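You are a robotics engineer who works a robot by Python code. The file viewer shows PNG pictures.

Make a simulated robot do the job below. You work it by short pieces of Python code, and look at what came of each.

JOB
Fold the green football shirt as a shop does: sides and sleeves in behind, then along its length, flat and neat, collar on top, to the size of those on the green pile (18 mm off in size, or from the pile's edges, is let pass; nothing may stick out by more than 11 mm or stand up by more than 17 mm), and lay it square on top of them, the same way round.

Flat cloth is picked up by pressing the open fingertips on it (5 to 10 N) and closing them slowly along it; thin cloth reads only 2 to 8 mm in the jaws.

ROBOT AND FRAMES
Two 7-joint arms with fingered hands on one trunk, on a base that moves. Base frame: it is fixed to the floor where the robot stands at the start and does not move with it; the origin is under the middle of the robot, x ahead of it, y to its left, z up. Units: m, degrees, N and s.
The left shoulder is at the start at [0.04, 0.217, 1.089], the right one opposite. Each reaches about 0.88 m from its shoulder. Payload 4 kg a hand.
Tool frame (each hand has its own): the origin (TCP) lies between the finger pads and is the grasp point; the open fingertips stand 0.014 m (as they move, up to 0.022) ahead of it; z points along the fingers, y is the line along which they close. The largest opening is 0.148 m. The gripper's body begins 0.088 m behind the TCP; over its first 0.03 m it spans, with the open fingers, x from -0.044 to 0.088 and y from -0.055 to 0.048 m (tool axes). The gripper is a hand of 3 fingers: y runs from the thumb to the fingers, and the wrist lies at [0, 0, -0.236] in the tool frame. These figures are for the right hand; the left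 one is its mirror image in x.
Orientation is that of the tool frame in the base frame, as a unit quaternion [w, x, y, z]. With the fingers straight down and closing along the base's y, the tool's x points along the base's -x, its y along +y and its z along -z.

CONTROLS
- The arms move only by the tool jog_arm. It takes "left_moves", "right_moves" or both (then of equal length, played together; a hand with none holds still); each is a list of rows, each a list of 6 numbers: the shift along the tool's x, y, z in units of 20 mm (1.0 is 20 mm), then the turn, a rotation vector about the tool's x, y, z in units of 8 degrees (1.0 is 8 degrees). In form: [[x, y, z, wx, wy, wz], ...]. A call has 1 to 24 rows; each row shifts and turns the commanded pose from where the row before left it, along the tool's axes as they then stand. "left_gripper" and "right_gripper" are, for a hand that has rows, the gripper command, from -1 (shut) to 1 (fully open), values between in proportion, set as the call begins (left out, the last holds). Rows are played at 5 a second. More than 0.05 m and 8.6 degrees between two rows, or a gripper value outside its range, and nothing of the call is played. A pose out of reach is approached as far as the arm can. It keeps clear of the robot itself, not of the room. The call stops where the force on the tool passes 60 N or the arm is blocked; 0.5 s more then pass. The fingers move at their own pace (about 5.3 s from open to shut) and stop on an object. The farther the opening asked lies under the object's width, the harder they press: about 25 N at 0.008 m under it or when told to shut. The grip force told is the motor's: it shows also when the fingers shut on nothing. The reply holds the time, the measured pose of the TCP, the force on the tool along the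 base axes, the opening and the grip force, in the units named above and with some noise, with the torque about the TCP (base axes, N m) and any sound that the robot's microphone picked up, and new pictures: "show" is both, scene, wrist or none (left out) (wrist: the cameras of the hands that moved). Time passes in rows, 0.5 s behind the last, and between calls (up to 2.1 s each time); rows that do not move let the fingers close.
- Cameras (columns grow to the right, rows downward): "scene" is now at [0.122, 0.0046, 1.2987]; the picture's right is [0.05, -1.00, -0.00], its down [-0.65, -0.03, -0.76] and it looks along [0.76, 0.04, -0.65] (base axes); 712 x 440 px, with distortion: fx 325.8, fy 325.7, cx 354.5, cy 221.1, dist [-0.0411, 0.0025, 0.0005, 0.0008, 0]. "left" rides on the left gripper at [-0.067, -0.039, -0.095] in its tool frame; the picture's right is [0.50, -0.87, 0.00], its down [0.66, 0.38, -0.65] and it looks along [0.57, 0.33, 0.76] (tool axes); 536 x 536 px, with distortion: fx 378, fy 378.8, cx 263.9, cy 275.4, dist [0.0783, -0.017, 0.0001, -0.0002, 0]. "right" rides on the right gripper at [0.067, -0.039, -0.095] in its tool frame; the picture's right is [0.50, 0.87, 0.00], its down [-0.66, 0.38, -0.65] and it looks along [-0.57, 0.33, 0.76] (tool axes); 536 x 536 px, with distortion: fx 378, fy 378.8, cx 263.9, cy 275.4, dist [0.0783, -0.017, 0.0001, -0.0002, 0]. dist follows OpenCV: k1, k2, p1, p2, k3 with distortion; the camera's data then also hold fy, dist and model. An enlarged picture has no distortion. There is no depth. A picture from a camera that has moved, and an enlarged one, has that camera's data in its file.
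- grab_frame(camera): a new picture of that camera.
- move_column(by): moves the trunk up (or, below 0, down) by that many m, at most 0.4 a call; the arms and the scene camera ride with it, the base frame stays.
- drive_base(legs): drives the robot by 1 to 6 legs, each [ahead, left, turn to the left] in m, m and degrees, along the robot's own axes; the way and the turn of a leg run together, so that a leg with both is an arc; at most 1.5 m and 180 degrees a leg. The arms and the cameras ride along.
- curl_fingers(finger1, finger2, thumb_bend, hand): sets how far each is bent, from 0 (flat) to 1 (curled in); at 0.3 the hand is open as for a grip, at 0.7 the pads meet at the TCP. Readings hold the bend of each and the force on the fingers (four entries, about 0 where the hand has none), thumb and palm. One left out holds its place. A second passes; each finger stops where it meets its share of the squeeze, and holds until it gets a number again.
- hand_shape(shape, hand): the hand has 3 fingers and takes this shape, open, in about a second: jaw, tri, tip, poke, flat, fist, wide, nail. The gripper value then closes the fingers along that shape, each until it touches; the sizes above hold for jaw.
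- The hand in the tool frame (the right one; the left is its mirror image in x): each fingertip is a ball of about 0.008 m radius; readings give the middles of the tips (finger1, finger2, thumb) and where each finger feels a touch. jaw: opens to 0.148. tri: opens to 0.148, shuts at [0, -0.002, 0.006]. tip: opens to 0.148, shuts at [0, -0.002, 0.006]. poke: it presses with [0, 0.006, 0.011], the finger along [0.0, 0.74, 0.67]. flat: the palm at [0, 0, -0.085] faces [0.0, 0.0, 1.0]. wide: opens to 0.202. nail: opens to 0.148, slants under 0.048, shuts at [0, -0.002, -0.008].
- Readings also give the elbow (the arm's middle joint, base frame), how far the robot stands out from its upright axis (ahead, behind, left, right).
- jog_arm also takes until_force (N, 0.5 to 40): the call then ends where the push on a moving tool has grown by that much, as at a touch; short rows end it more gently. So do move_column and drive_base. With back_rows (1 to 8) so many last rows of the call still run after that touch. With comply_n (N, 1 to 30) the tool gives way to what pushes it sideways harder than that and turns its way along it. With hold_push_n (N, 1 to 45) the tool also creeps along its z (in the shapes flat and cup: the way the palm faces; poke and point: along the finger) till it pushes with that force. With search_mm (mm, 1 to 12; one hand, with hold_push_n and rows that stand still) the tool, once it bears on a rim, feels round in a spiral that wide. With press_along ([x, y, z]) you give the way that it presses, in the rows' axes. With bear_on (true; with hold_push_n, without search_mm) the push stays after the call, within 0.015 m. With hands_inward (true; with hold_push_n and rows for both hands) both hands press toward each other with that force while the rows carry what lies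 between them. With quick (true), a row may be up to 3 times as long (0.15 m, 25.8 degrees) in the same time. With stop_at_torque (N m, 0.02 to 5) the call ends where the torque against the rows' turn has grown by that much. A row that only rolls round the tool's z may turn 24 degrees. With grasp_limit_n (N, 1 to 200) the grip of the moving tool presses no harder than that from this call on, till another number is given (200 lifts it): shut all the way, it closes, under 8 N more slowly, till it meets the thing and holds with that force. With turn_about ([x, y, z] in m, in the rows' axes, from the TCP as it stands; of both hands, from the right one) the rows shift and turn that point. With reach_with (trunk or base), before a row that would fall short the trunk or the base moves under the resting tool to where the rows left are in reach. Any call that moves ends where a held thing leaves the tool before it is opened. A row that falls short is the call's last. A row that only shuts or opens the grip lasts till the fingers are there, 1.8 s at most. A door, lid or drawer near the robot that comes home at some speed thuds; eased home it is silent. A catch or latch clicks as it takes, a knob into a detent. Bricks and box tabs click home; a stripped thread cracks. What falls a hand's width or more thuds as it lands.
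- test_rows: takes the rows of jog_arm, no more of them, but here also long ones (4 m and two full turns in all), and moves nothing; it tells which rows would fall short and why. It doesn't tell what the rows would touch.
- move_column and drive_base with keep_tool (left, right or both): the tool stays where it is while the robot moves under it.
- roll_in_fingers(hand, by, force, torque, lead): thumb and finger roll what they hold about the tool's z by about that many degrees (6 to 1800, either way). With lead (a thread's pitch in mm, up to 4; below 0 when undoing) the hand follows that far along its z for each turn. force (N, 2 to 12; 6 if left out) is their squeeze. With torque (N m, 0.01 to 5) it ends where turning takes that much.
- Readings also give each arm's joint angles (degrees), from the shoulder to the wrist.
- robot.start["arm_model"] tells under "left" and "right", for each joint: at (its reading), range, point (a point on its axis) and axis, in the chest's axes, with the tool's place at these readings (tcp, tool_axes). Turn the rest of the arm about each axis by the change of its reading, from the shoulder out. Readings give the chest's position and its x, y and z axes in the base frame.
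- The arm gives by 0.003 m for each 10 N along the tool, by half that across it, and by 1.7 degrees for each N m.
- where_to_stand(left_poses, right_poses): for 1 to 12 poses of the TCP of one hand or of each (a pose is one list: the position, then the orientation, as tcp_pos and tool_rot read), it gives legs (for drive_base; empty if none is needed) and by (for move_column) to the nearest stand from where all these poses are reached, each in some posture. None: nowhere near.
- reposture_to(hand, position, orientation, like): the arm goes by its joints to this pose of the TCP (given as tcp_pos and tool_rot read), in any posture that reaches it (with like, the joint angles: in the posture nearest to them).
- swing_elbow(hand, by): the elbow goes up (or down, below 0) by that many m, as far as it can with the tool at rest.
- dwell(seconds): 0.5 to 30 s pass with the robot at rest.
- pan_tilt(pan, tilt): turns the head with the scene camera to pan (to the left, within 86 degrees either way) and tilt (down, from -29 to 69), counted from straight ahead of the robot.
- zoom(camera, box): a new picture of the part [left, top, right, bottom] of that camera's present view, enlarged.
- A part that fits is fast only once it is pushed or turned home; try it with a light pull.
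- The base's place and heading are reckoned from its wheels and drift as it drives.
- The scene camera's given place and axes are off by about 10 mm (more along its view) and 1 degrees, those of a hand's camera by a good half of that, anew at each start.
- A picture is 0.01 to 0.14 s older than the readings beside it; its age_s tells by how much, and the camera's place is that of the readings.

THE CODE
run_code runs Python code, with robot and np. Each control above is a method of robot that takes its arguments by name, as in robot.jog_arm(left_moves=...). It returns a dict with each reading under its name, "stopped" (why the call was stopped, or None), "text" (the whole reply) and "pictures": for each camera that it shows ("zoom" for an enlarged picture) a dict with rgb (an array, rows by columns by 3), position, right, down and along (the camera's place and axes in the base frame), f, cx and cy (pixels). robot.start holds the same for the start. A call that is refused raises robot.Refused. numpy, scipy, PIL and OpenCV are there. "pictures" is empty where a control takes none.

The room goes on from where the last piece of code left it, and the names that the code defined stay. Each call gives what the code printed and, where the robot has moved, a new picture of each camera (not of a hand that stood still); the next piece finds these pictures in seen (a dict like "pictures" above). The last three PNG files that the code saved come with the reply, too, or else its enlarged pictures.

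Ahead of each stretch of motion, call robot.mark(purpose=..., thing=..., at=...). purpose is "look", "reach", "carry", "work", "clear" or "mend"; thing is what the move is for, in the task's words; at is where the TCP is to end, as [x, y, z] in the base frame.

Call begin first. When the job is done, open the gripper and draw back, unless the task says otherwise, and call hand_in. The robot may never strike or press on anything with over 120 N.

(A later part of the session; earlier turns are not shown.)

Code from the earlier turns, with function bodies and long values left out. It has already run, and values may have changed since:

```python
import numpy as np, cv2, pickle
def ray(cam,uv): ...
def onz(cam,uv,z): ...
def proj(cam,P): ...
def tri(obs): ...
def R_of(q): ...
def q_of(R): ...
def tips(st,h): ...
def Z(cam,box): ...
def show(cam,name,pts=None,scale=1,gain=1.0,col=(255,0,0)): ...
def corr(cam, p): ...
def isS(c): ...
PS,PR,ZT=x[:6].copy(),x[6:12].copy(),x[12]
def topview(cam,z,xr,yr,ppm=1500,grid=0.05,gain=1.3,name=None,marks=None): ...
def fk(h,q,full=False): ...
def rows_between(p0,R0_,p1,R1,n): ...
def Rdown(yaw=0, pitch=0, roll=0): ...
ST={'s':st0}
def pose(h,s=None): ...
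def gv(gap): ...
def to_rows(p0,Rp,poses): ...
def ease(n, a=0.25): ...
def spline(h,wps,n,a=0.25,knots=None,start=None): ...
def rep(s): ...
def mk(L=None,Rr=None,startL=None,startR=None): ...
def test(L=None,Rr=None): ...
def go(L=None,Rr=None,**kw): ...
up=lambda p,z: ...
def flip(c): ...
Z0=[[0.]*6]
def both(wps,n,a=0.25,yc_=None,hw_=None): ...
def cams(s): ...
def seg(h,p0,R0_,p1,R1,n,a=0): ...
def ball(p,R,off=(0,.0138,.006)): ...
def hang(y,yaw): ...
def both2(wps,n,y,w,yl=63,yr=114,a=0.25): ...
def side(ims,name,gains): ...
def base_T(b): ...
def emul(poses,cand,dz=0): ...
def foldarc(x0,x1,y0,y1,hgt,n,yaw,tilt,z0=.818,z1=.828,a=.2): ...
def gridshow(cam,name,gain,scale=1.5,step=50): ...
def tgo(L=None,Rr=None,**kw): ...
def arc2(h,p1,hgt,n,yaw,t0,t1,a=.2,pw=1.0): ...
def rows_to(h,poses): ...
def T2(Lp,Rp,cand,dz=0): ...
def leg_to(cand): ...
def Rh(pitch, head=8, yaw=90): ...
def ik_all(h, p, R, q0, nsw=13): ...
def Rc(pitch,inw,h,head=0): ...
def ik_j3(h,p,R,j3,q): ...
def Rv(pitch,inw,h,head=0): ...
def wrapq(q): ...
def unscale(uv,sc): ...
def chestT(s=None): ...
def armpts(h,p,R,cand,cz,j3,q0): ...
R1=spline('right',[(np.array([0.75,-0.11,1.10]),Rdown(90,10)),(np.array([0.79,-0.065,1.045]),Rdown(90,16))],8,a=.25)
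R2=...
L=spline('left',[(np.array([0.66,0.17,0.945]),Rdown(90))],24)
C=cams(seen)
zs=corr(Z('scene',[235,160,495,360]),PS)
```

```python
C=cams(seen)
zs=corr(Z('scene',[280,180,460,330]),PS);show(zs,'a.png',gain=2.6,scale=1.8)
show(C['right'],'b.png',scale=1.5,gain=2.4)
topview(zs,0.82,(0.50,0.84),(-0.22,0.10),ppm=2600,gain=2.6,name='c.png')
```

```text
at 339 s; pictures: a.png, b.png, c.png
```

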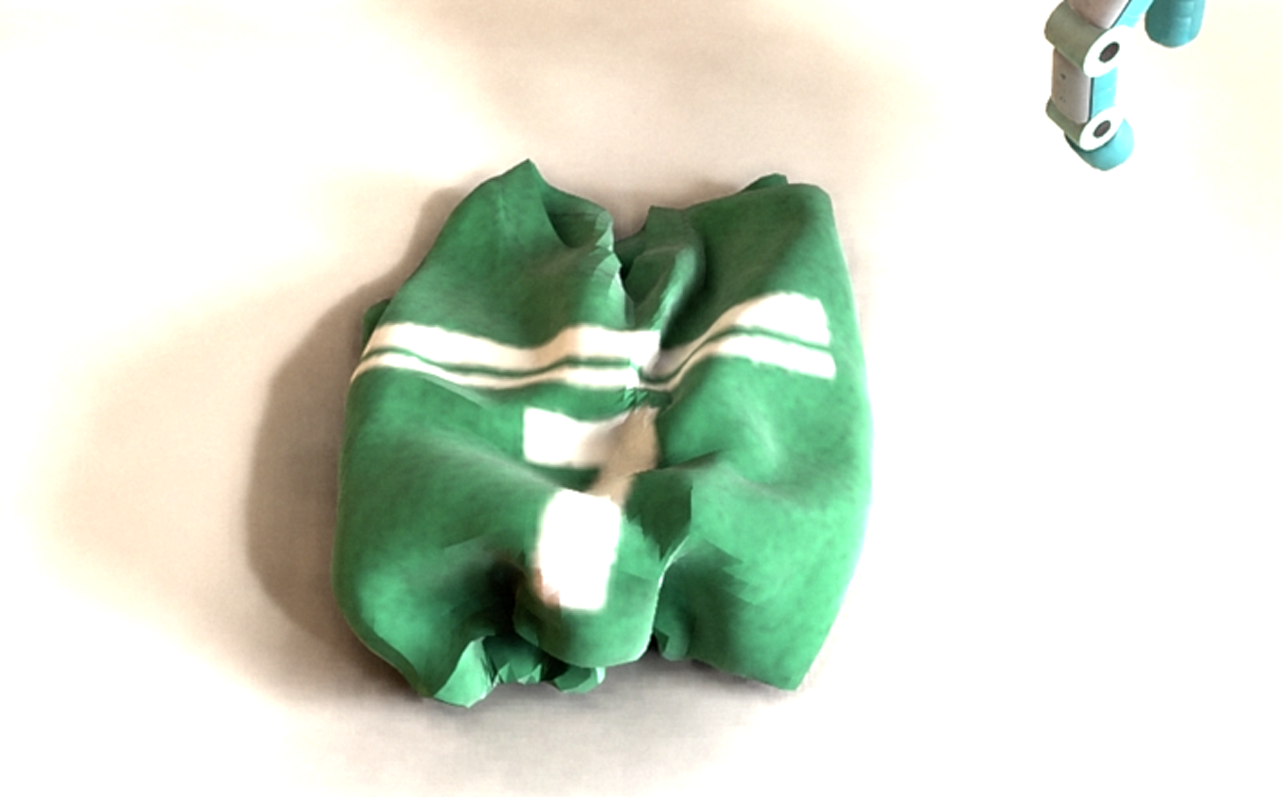

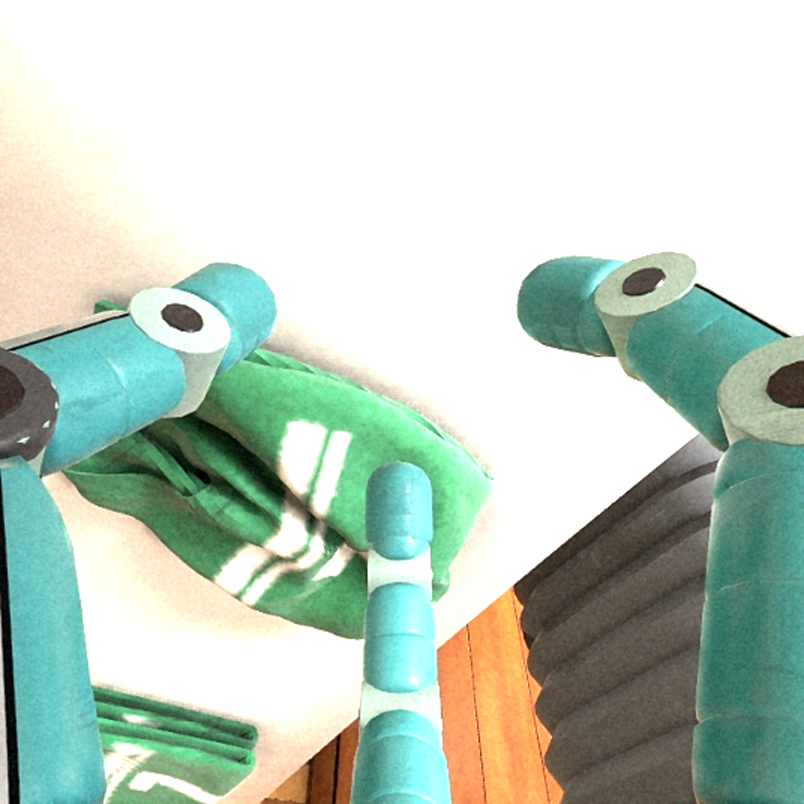

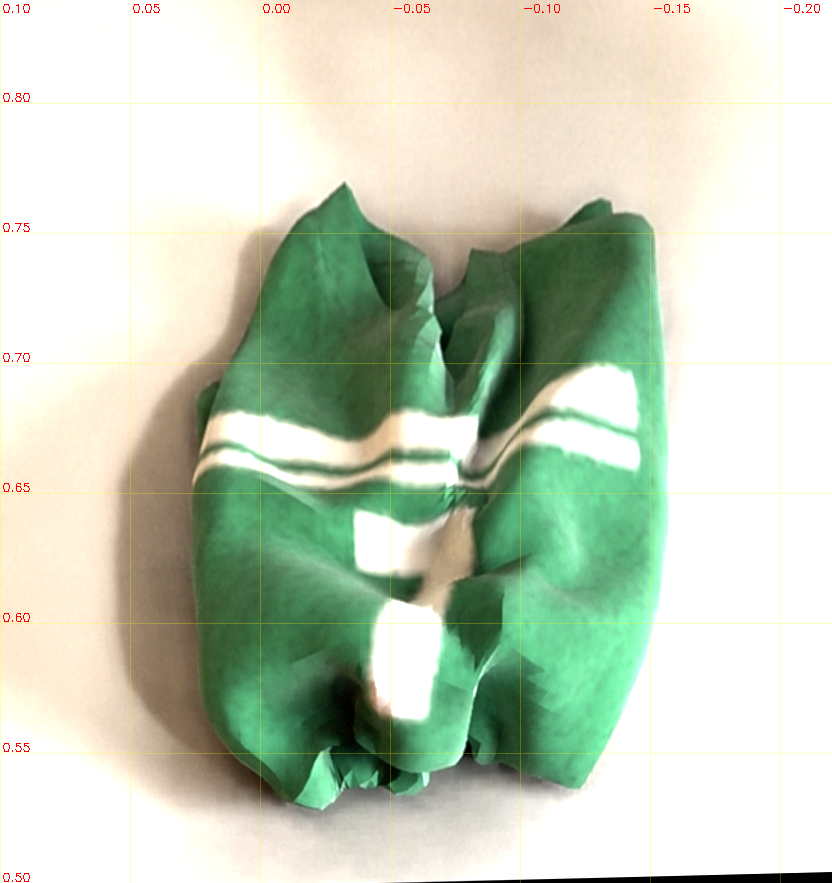

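```python
import linecache,re
ks=sorted([k for k in linecache.cache if re.fullmatch(r'code\d+',k)],key=lambda k:int(k[4:]))
robot.mark(purpose='mend',thing='take the shirt by its shoulders to hang it out',at=[0.733,-0.012,0.83])
L=spline('left',[(np.array([0.715,0.05,0.92]),Rdown(90)),(np.array([0.733,-0.008,0.872]),Rdown(90))],12)
Rr=spline('right',[(np.array([0.718,-0.175,0.915]),Rdown(90)),(np.array([0.733,-0.142,0.872]),Rdown(90))],12)
s=tgo(L,Rr,left_gripper=gv(0.032),right_gripper=gv(0.032))
```

```text
t 342.6 stopped None base [0.1626, -0.0587, 0.8] chest z 1.089
left [0.7323, -0.0067, 0.8707] z [ 0.  0. -1.] y [-1.  0. -0.] F [0.6, -0.7, 0.4] gap 0.0332 gf 0.0 ff [0.0, 0.0, 0.0, 0.1, 0.1, 0.1] q [99.4, 12.9, -103.1, 74.5, -108.6, 98.4, 28.8] elb [0.559, 0.215, 1.143]
right [0.7337, -0.1425, 0.8713] z [-0.  0. -1.] y [-1. -0. -0.] F [0.9, 0.2, 0.6] gap 0.0332 gf 0.0 ff [0.1, 0.1, 0.0, 0.1, 0.0, 0.0] q [100.6, 18.6, -104.8, 78.3, -107.4, 96.9, 28.5] elb [0.557, -0.361, 1.148]
at 343 s; pictures: scene, right, left
```

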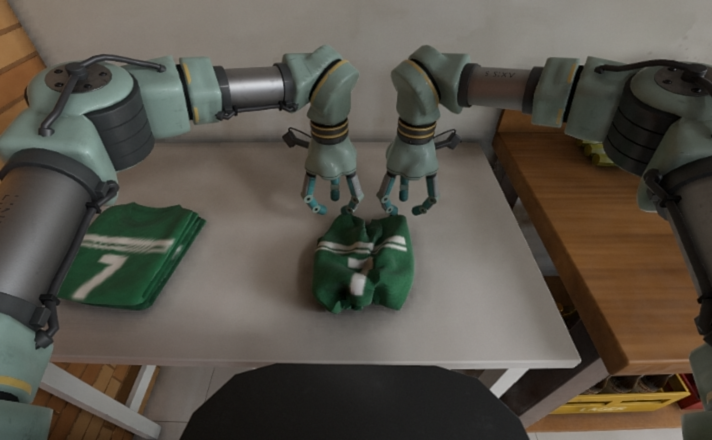

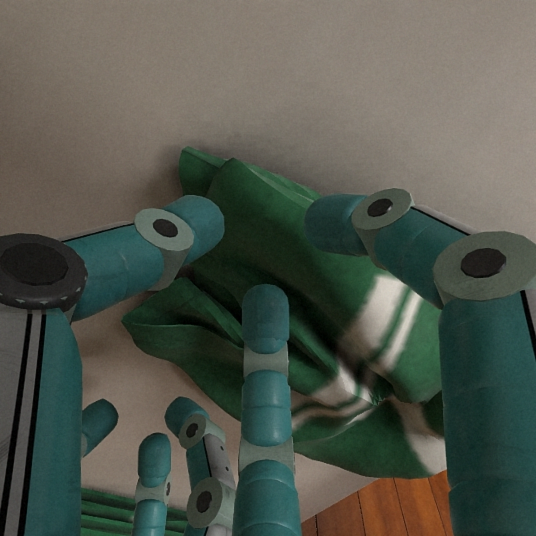

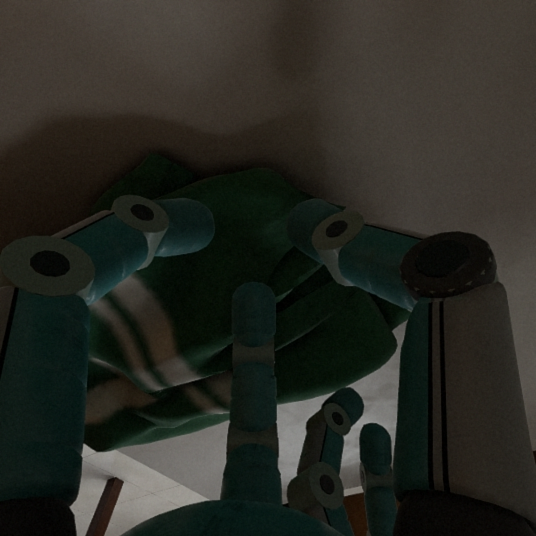

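```python
C=cams(seen);s=ST['s']
for h,n,g_ in (('left','a.png',5),('right','b.png',2.4)):
    T=tips(s,h);P=T.copy();P[:,2]=0.822
    show(C[h],n,pts=P,scale=1.7,gain=g_)
zs2=corr(Z('scene',[295,170,435,260]),PS)
P=np.vstack([tips(s,'left'),tips(s,'right')]);P[:,2]=0.822
show(zs2,'c.png',pts=P,gain=2.6,scale=1.6)
```

```text
at 343 s; pictures: a.png, b.png, c.png
```

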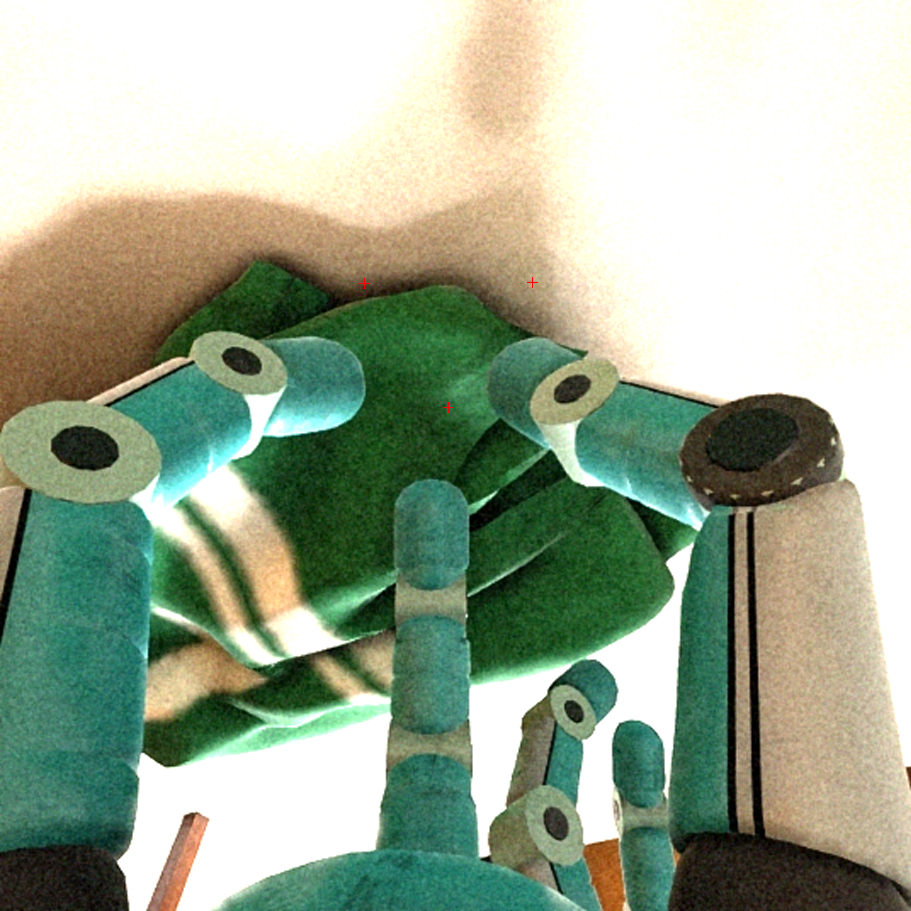

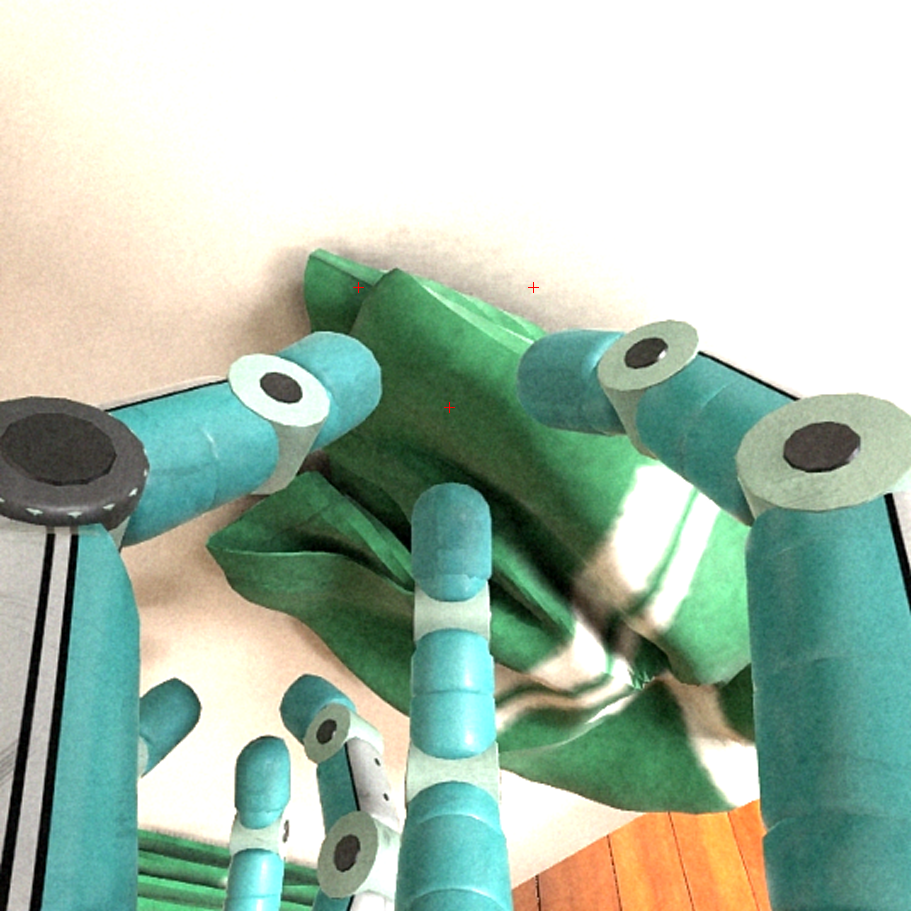

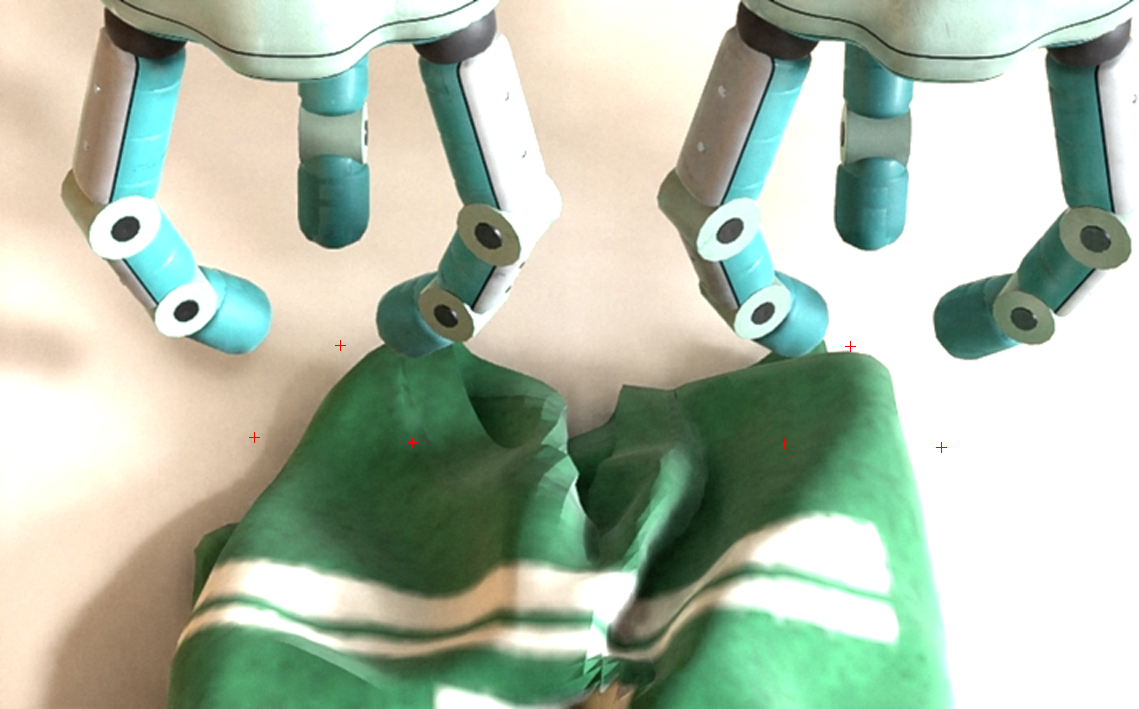

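```python
print('R corner',tri([(zs2,unscale((883,362),1.6)),(C['right'],unscale((398,270),1.7))]))
print('under',tri([(zs,unscale((783,176),1.8)),(C['right'],unscale((315,251),1.7))]))
print('R stripe end',tri([(zs2,unscale((872,522),1.6)),(C['right'],unscale((648,462),1.7))]))
print('L tip',tri([(zs,unscale((528,159),1.8)),(C['right'],unscale((207,545),1.7))]))
print('L corner',tri([(zs2,unscale((325,395),1.6)),(C['left'],unscale((450,286),1.7))]))
zr=corr(Z('right',[160,125,340,305]),PR);show(zr,'b.png',gain=2.8,scale=1.7)
```

```text
R corner (array([ 0.7517, -0.1499,  0.8221]), [array([0.5, 0.3]), array([-0.6,  0.4])])
under (array([ 0.7707, -0.1372,  0.8098]), [array([2.3, 1.8]), array([-3.9,  3. ])])
R stripe end (array([ 0.6765, -0.1411,  0.8415]), [array([5.9, 2.7]), array([-4.8,  3.2])])
L tip (array([ 0.765 , -0.0336,  0.8226]), [array([1. , 1.7]), array([-2.3,  1.5])])
L corner (array([ 0.738 , -0.0014,  0.8188]), [array([-5.4,  2.6]), array([4.6, 4. ])])
at 343 s; pictures: b.png
```

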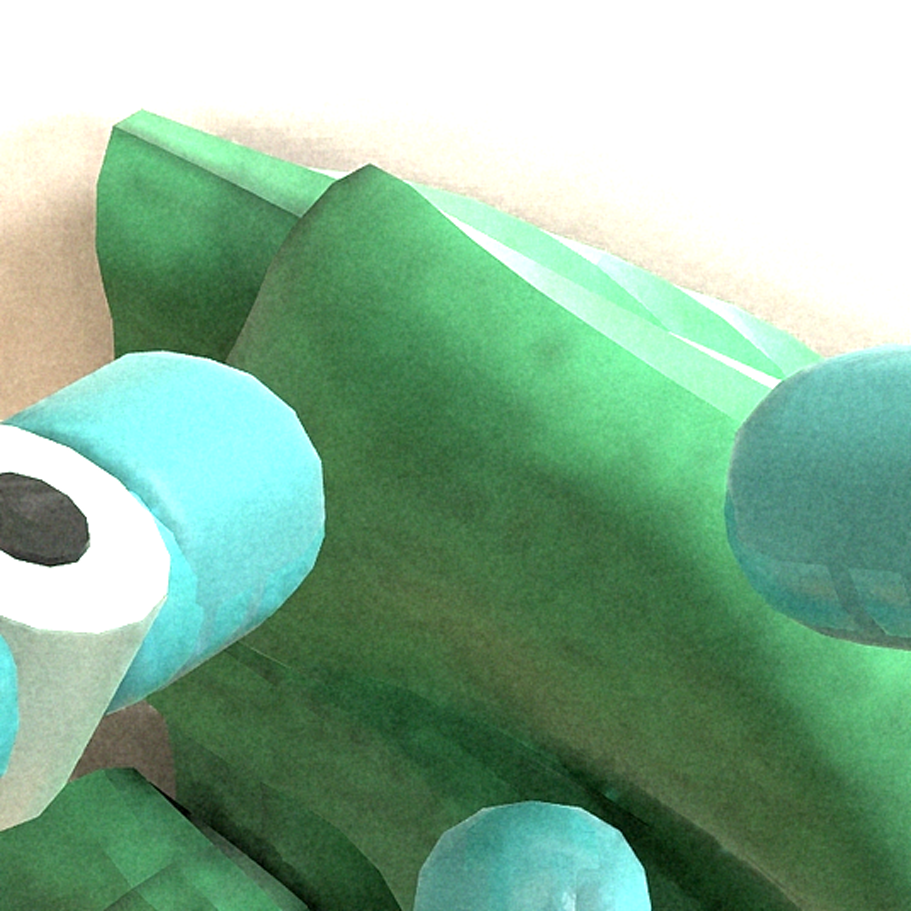

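```python
cL=np.array([0.731,-0.013,0.8215]);cR=np.array([0.729,-0.142,0.8255])
L=spline('left',[(up(cL,0.845),Rdown(90)),(cL,Rdown(90))],8,a=0.1);Rr=spline('right',[(up(cR,0.848),Rdown(90)),(cR,Rdown(90))],8,a=0.1)
s=tgo(L,Rr,until_force=4)
s=rep(robot.jog_arm(left_moves=Z0*8,right_moves=Z0*8,left_gripper=-1,right_gripper=-1))
if not s['stopped']:
    robot.mark(purpose='mend',thing='hang the shirt out by its shoulders',at=[0.72,0.015,0.92])
    L=spline('left',[(np.array([0.729,-0.005,0.86]),Rdown(90,2)),(np.array([0.715,0.015,0.92]),Rdown(90,6))],9)
    Rr=spline('right',[(np.array([0.728,-0.145,0.863]),Rdown(90,2)),(np.array([0.715,-0.155,0.92]),Rdown(90,6))],9)
    s=tgo(L,Rr)
```

```text
t 345.2 stopped None base [0.1626, -0.0587, 0.8] chest z 1.089
left [0.7311, -0.013, 0.8218] z [ 0.  0. -1.] y [-1.    0.01 -0.  ] F [0.4, -0.3, 0.7] gap 0.0332 gf 0.0 ff [0.1, 0.0, 0.0, 0.0, 0.1, 0.0] q [94.5, 11.9, -103.9, 74.0, -110.8, 94.2, 31.7] elb [0.563, 0.209, 1.111]
right [0.7295, -0.1431, 0.826] z [-0. -0. -1.] y [-1.    0.01  0.  ] F [0.5, -0.1, 1.0] gap 0.0332 gf 0.0 ff [0.1, 0.0, 0.0, 0.0, 0.0, 0.0] q [96.2, 18.7, -105.7, 79.3, -109.8, 93.2, 32.2] elb [0.56, -0.361, 1.12]
t 348.8 stopped None base [0.1626, -0.0587, 0.8] chest z 1.089
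left [0.7312, -0.013, 0.8218] z [ 0.  0. -1.] y [-1.  0. -0.] F [0.4, -0.1, 1.4] gap 0.0 gf 25.3 ff [0.0, 0.1, 0.0, 0.0, 0.0, 0.0] q [94.5, 11.9, -103.9, 73.9, -110.7, 94.2, 31.7] elb [0.563, 0.209, 1.111]
right [0.7293, -0.143, 0.8261] z [-0. -0. -1.] y [-1.    0.01  0.  ] F [0.5, 0.1, 1.3] gap 0.0 gf 24.6 ff [0.0, 0.0, 0.1, 0.0, 0.1, 0.0] q [96.2, 18.7, -105.7, 79.3, -109.7, 93.2, 32.1] elb [0.56, -0.361, 1.12]
t 351.2 stopped None base [0.1626, -0.0587, 0.8] chest z 1.089
left [0.7151, 0.015, 0.92] z [ 0.1  0.  -1. ] y [-1.  -0.  -0.1] F [0.3, -0.7, -0.8] gap 0.0 gf 24.6 ff [0.1, 0.1, 0.1, 0.1, 0.1, 0.1] q [105.4, 19.2, -101.8, 87.1, -110.6, 98.5, 35.8] elb [0.544, 0.254, 1.178]
right [0.7145, -0.1545, 0.9195] z [ 0.11 -0.   -0.99] y [-0.99 -0.   -0.11] F [1.2, 0.3, 0.0] gap 0.0 gf 24.4 ff [0.0, 0.0, 0.0, 0.0, 0.0, 0.1] q [106.5, 23.8, -103.5, 90.8, -110.3, 96.9, 36.2] elb [0.54, -0.392, 1.182]
at 351 s; pictures: scene, right, left
```

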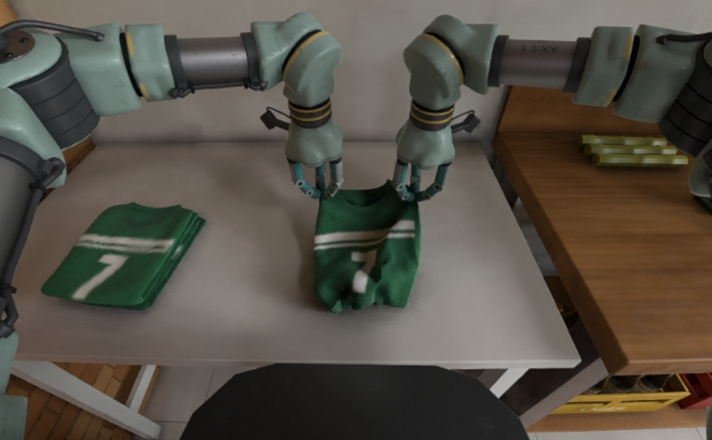

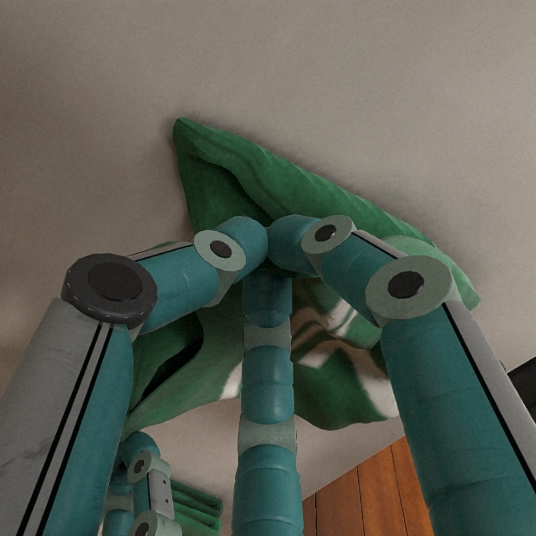

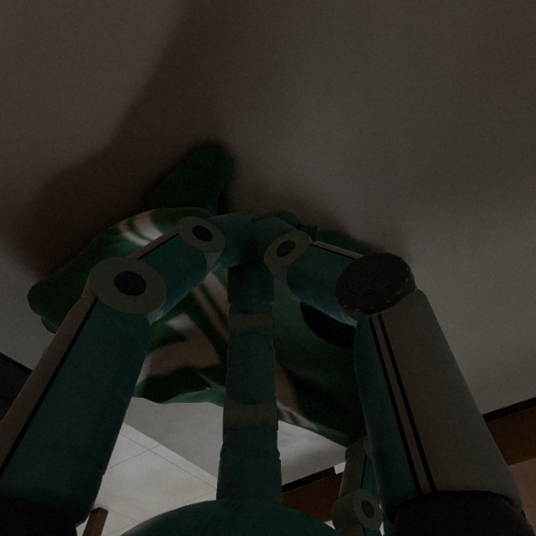

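```python
C=cams(seen)
show(C['left'],'a.png',scale=1.5,gain=5);show(C['right'],'b.png',scale=1.5,gain=2.4)
zs=corr(Z('scene',[260,150,480,320]),PS);show(zs,'c.png',gain=2.6,scale=1.7)
```

```text
at 351 s; pictures: a.png, b.png, c.png
```

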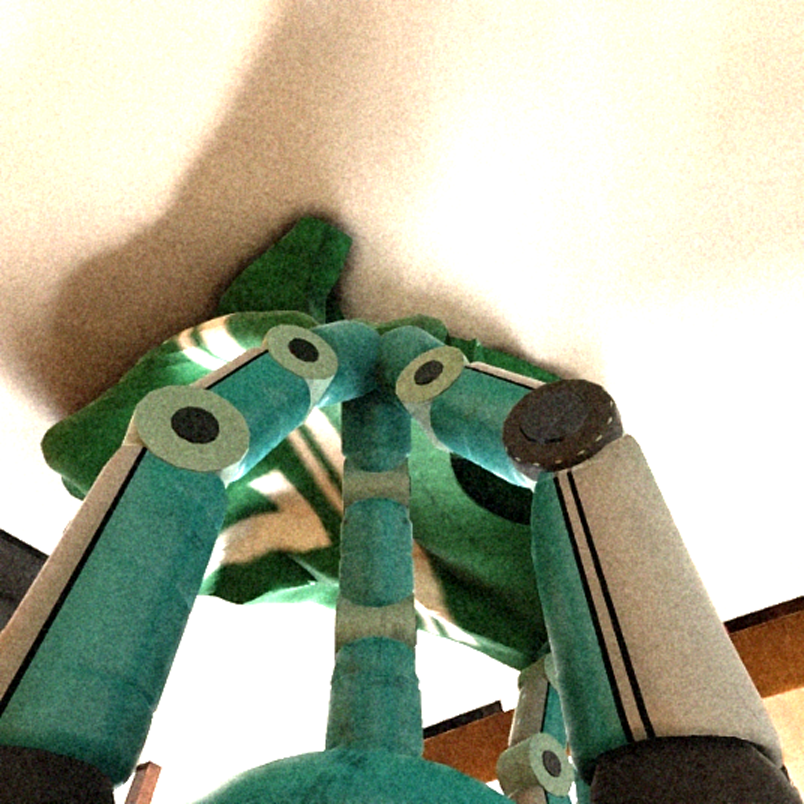

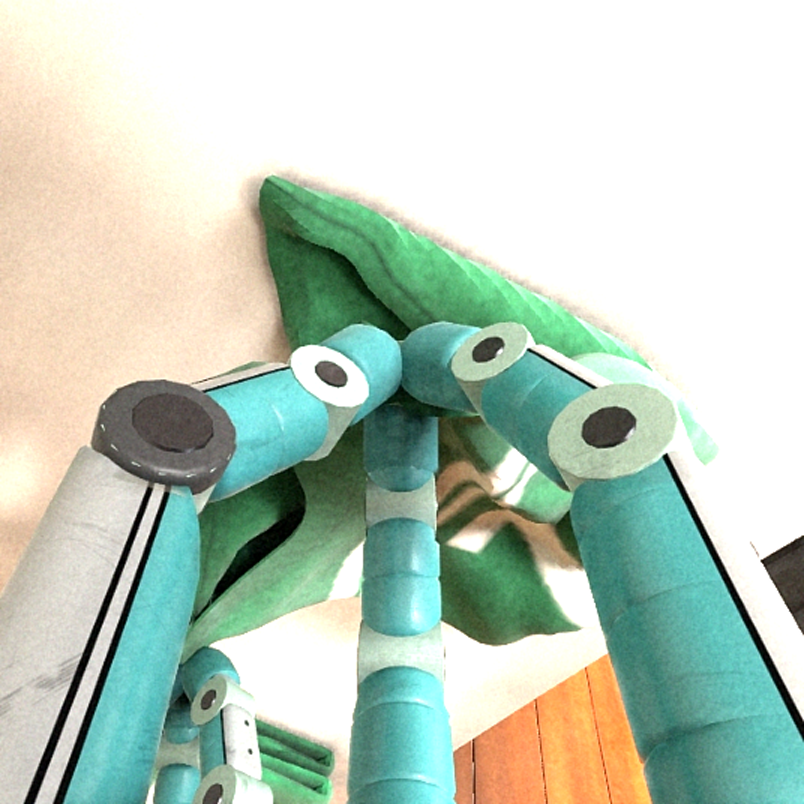

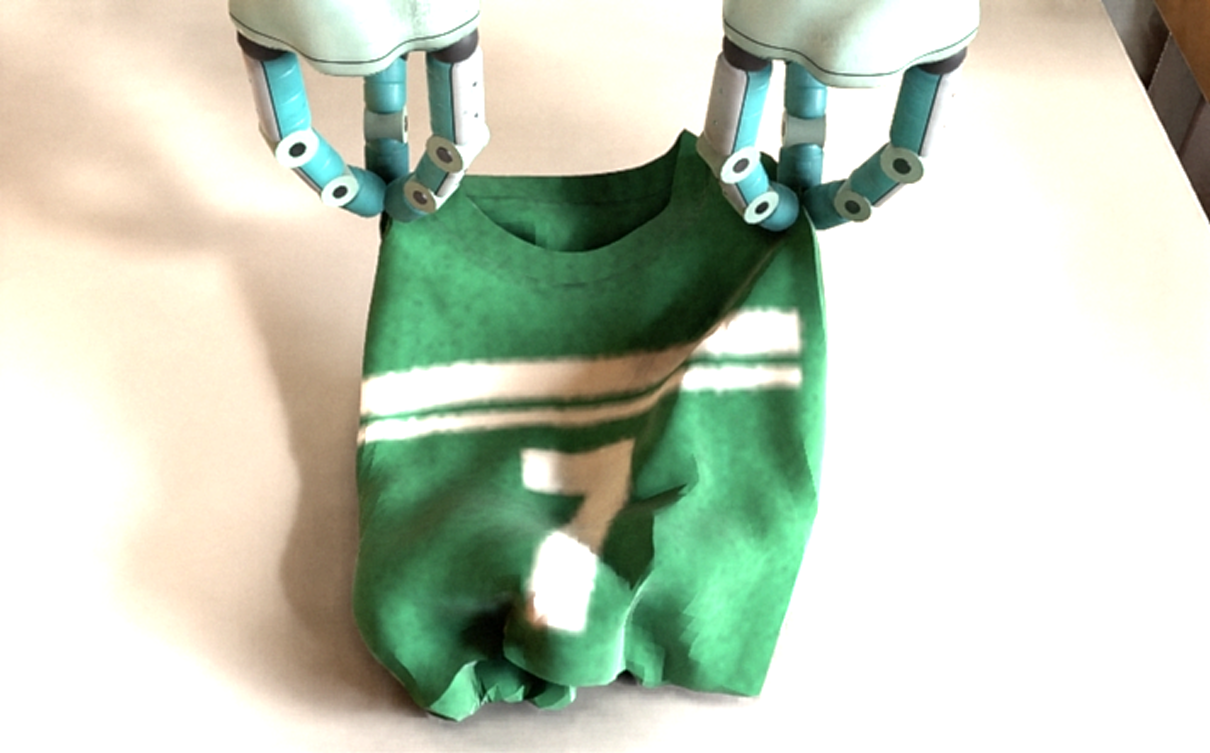

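```python
robot.mark(purpose='mend',thing='hang the shirt out by its shoulders',at=[0.92,0.025,1.32])
def both3(wps,n,y=-0.06,w=0.086,dz=-0.02,dx=0.0,a=0.2):
    return (spline('left',[(np.array([x,y+w,z]),Rdown(90,p)) for x,z,p in wps],n,a),spline('right',[(np.array([x+dx,y-w,z+dz]),Rdown(90,p)) for x,z,p in wps],n,a))
L,Rr=both3([(.72,1.03,16),(.79,1.19,36),(.92,1.325,62)],22)
s=tgo(L,Rr)
```

```text
t 357.2 stopped None base [0.1626, -0.0587, 0.8] chest z 1.089
left [0.9189, 0.0263, 1.3263] z [ 0.89 -0.   -0.46] y [-0.46  0.   -0.89] F [-0.9, -1.2, -4.8] gap 0.0 gf 24.8 ff [0.0, 0.1, 0.0, 0.0, 0.0, 0.1] q [126.4, 4.7, -95.0, 40.3, -123.9, 77.2, 17.1] elb [0.497, 0.161, 1.305]
right [0.9191, -0.1463, 1.3055] z [ 0.88 -0.   -0.47] y [-0.47  0.   -0.88] F [5.9, 0.0, 2.7] gap 0.0 gf 24.7 ff [0.0, 0.1, 0.0, 0.0, 0.0, 0.0] q [125.9, 9.2, -96.7, 48.9, -126.1, 77.3, 23.0] elb [0.503, -0.301, 1.301]
at 357 s; pictures: scene, right, left
```

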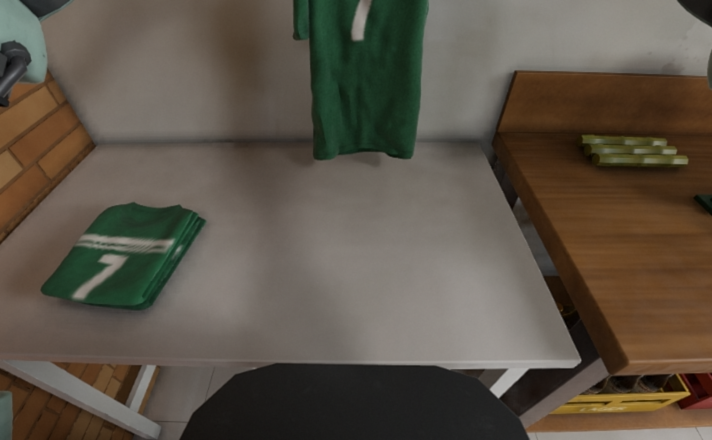

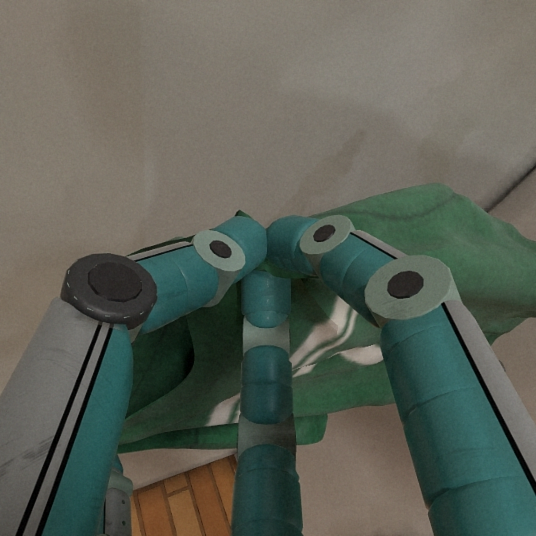

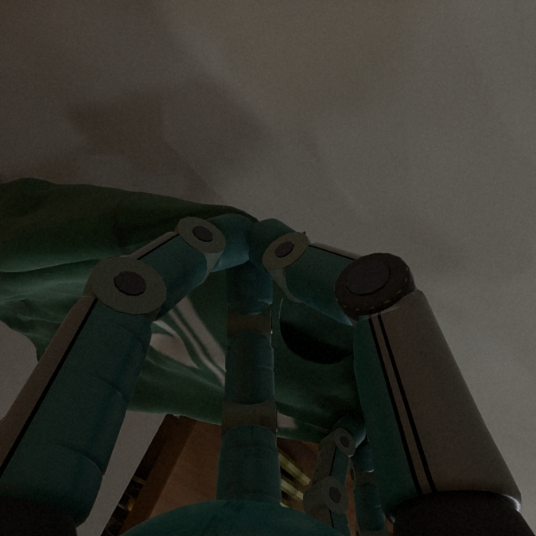

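```python
C=cams(seen)
zs=corr(Z('scene',[200,0,520,230]),PS);show(zs,'c.png',gain=2.6,scale=1.8)
show(C['left'],'a.png',scale=1.5,gain=4);show(C['right'],'b.png',scale=1.5,gain=2.2)
```

```text
at 359 s; pictures: c.png, a.png, b.png
```

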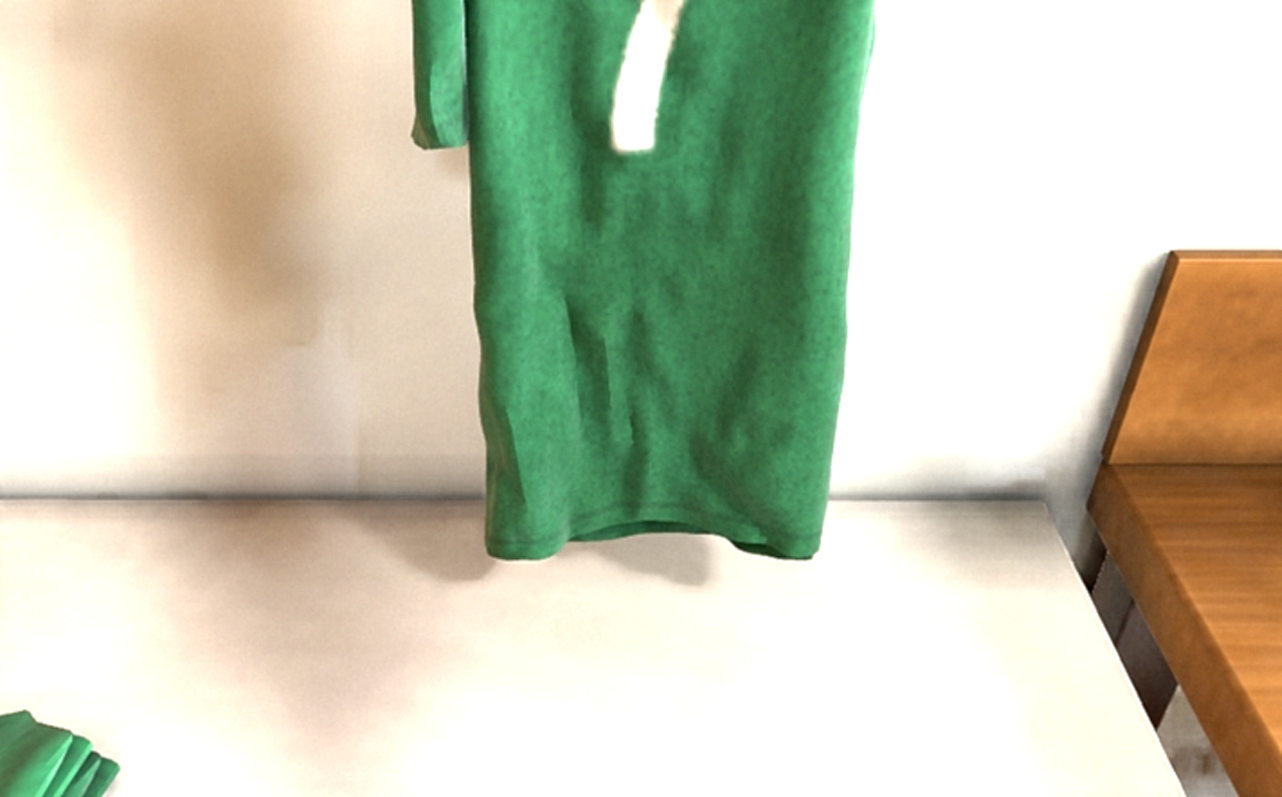

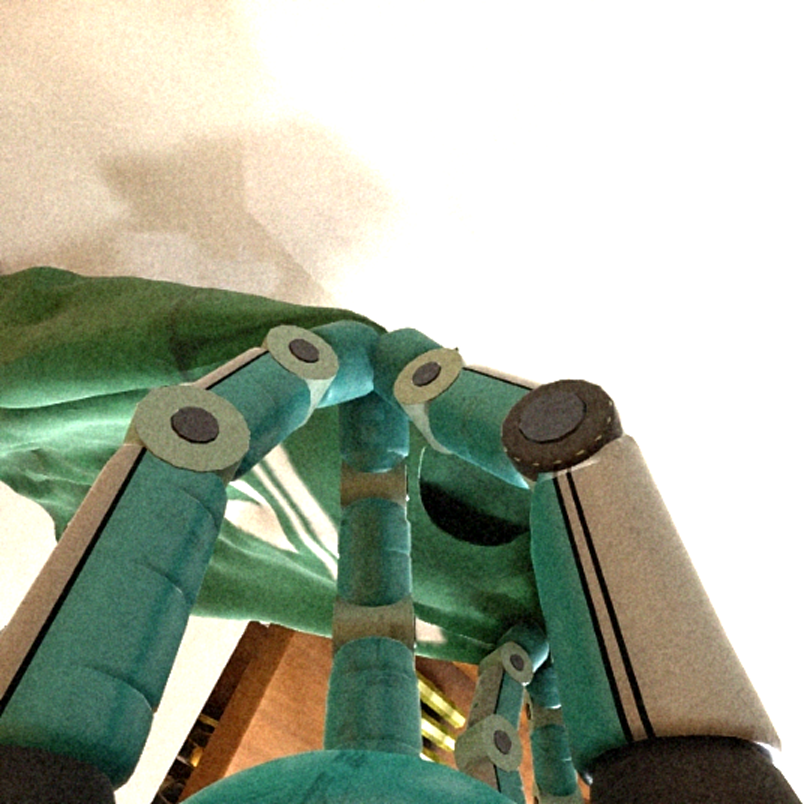

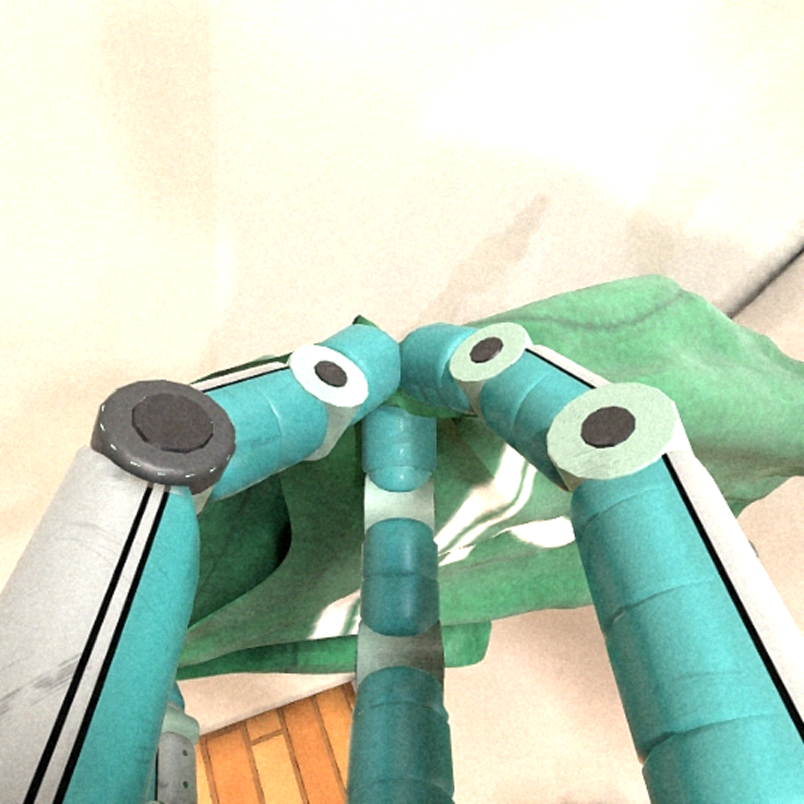

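```python
robot.mark(purpose='mend',thing='lay the shirt face down again',at=[0.52,0.026,0.868])
def both4(wps,n,y=-0.06,w=0.086,off=0.02,a=0.15):
    # wps: x,z,pitch,angle of the cloth from hanging (0) to lying ahead (90)
    return (spline('left',[(np.array([x,y+w,z]),Rdown(90,p)) for x,z,p,c in wps],n,a),
            spline('right',[(np.array([x+off*np.sin(np.radians(c)),y-w,z-off*np.cos(np.radians(c))]),Rdown(90,p)) for x,z,p,c in wps],n,a))
L,Rr=both4([(.95,1.305,67,0),(.93,1.25,62,5),(.75,1.08,42,20),(.59,.938,30,45),(.52,.868,28,70)],24)
s=tgo(L,Rr)
```

```text
NOT MOVED: left hand would fall short: row 22, 23, 24 (row 22: joint 4 at its end (1 is at the shoulder); short by 0.015 m and 0.0 degrees; the last pose is in reach with the trunk moved by 0.1 m; with reach_with the robot looks for a place from which the rows are in reach)
right hand would fall short: row 23, 24 (row 23: joint 4 at its end (1 is at the shoulder); short by 0.013 m and 0.0 degrees; the last pose is in reach with the trunk moved by -0.1 m; with reach_with the robot looks for a place from which the rows are in reach)
left fingertips at the last pose, as now bent (base frame): [[0.52, 0.031, 0.861], [0.516, 0.018, 0.859], [0.526, 0.025, 0.865]]
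right fingertips at the last pose, as now bent (base frame): [[0.538, -0.152, 0.852], [0.537, -0.137, 0.852], [0.548, -0.146, 0.859]]
Traceback (most recent call last):
  File "code141", line 7, in <module>
    s=tgo(L,Rr)
  File "code65", line 5, in tgo
    print('NOT MOVED:',t);raise RuntimeError('out of reach')
                          ^^^^^^^^^^^^^^^^^^^^^^^^^^^^^^^^^^
RuntimeError: out of reach
at 359 s; pictures: scene
```

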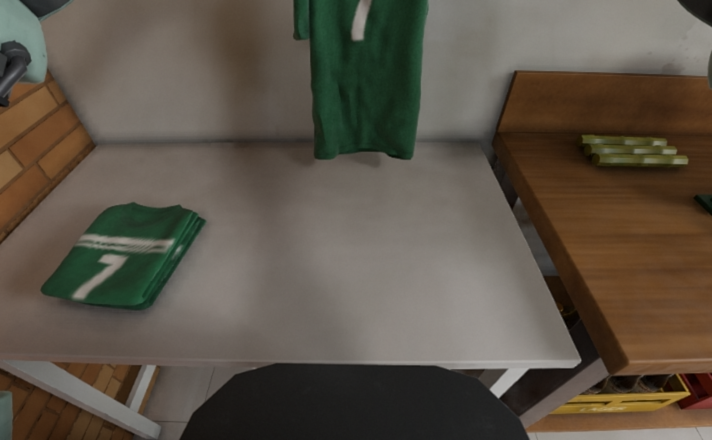

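```python
C=cams(seen)
zs=corr(Z('scene',[210,140,520,370]),PS);show(zs,'c.png',gain=2.6,scale=1.8)
show(C['left'],'a.png',scale=1.5,gain=4.5);show(C['right'],'b.png',scale=1.5,gain=2.2)
```

```text
at 362 s; pictures: c.png, a.png, b.png
```

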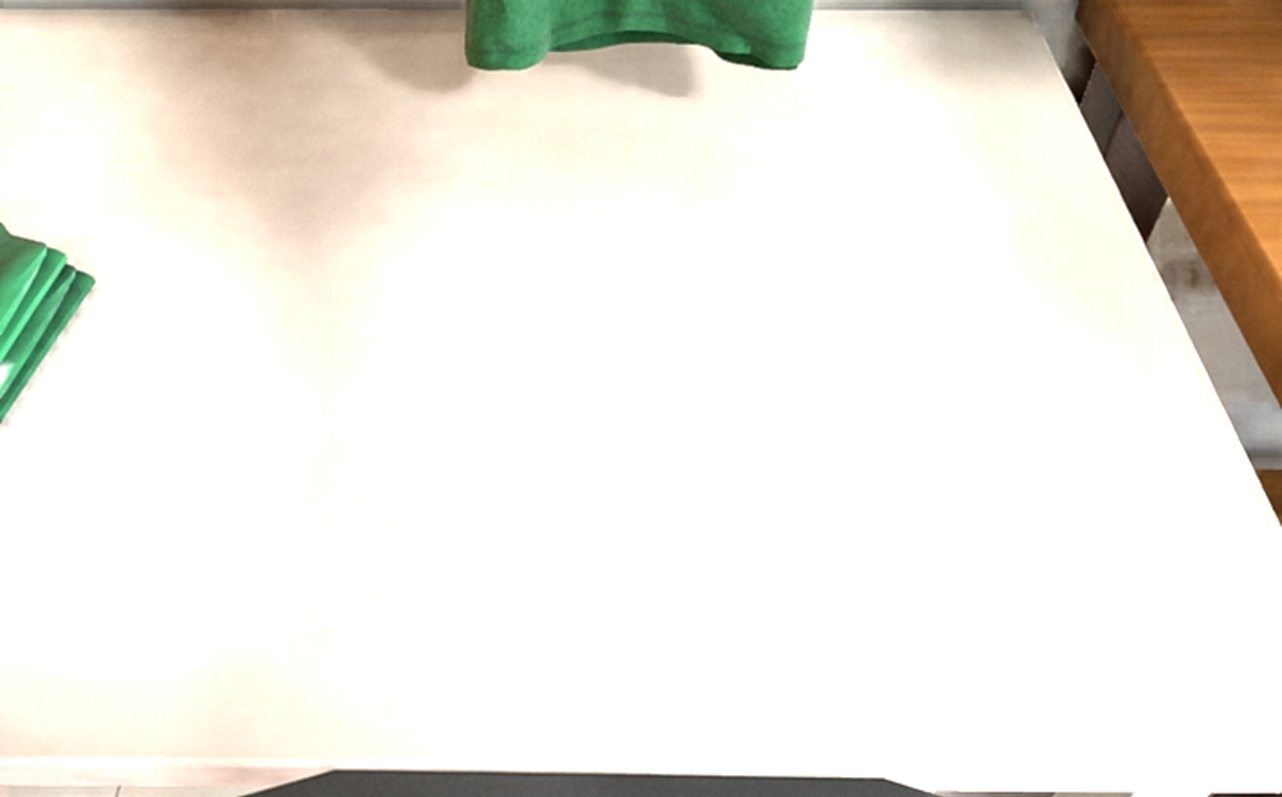

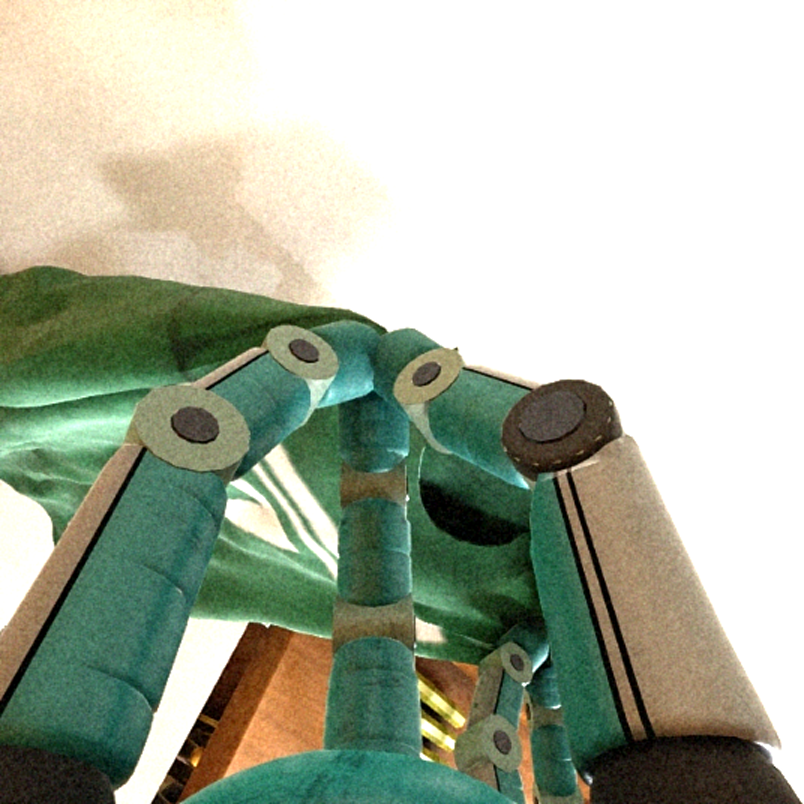

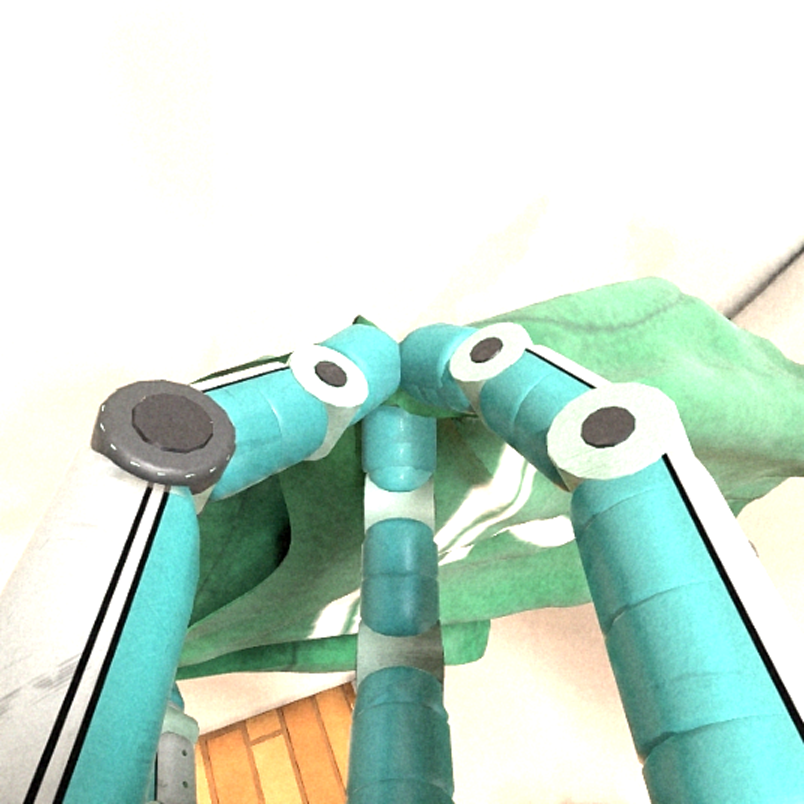

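```python
L,Rr=both4([(.95,1.305,67,0),(.93,1.25,62,5),(.75,1.08,38,20),(.59,.938,18,45),(.52,.868,10,70)],24)
s=tgo(L,Rr)
```

```text
t 369.7 stopped None base [0.1626, -0.0587, 0.8] chest z 1.0889
left [0.5171, 0.0253, 0.8692] z [ 0.17  0.   -0.99] y [-0.99 -0.   -0.17] F [0.5, -1.1, 0.1] gap 0.0 gf 25.3 ff [0.0, 0.0, 0.1, 0.0, 0.0, 0.0] q [102.2, 25.5, -100.5, 137.1, -125.9, 98.5, 81.3] elb [0.535, 0.292, 1.157]
right [0.538, -0.1458, 0.861] z [ 0.17 -0.   -0.98] y [-0.98  0.   -0.17] F [2.1, -0.1, 1.0] gap 0.0 gf 24.8 ff [0.0, 0.0, 0.0, 0.0, 0.0, 0.0] q [102.5, 27.5, -103.2, 134.5, -126.4, 96.2, 78.9] elb [0.538, -0.414, 1.156]
at 370 s; pictures: scene, right, left
```

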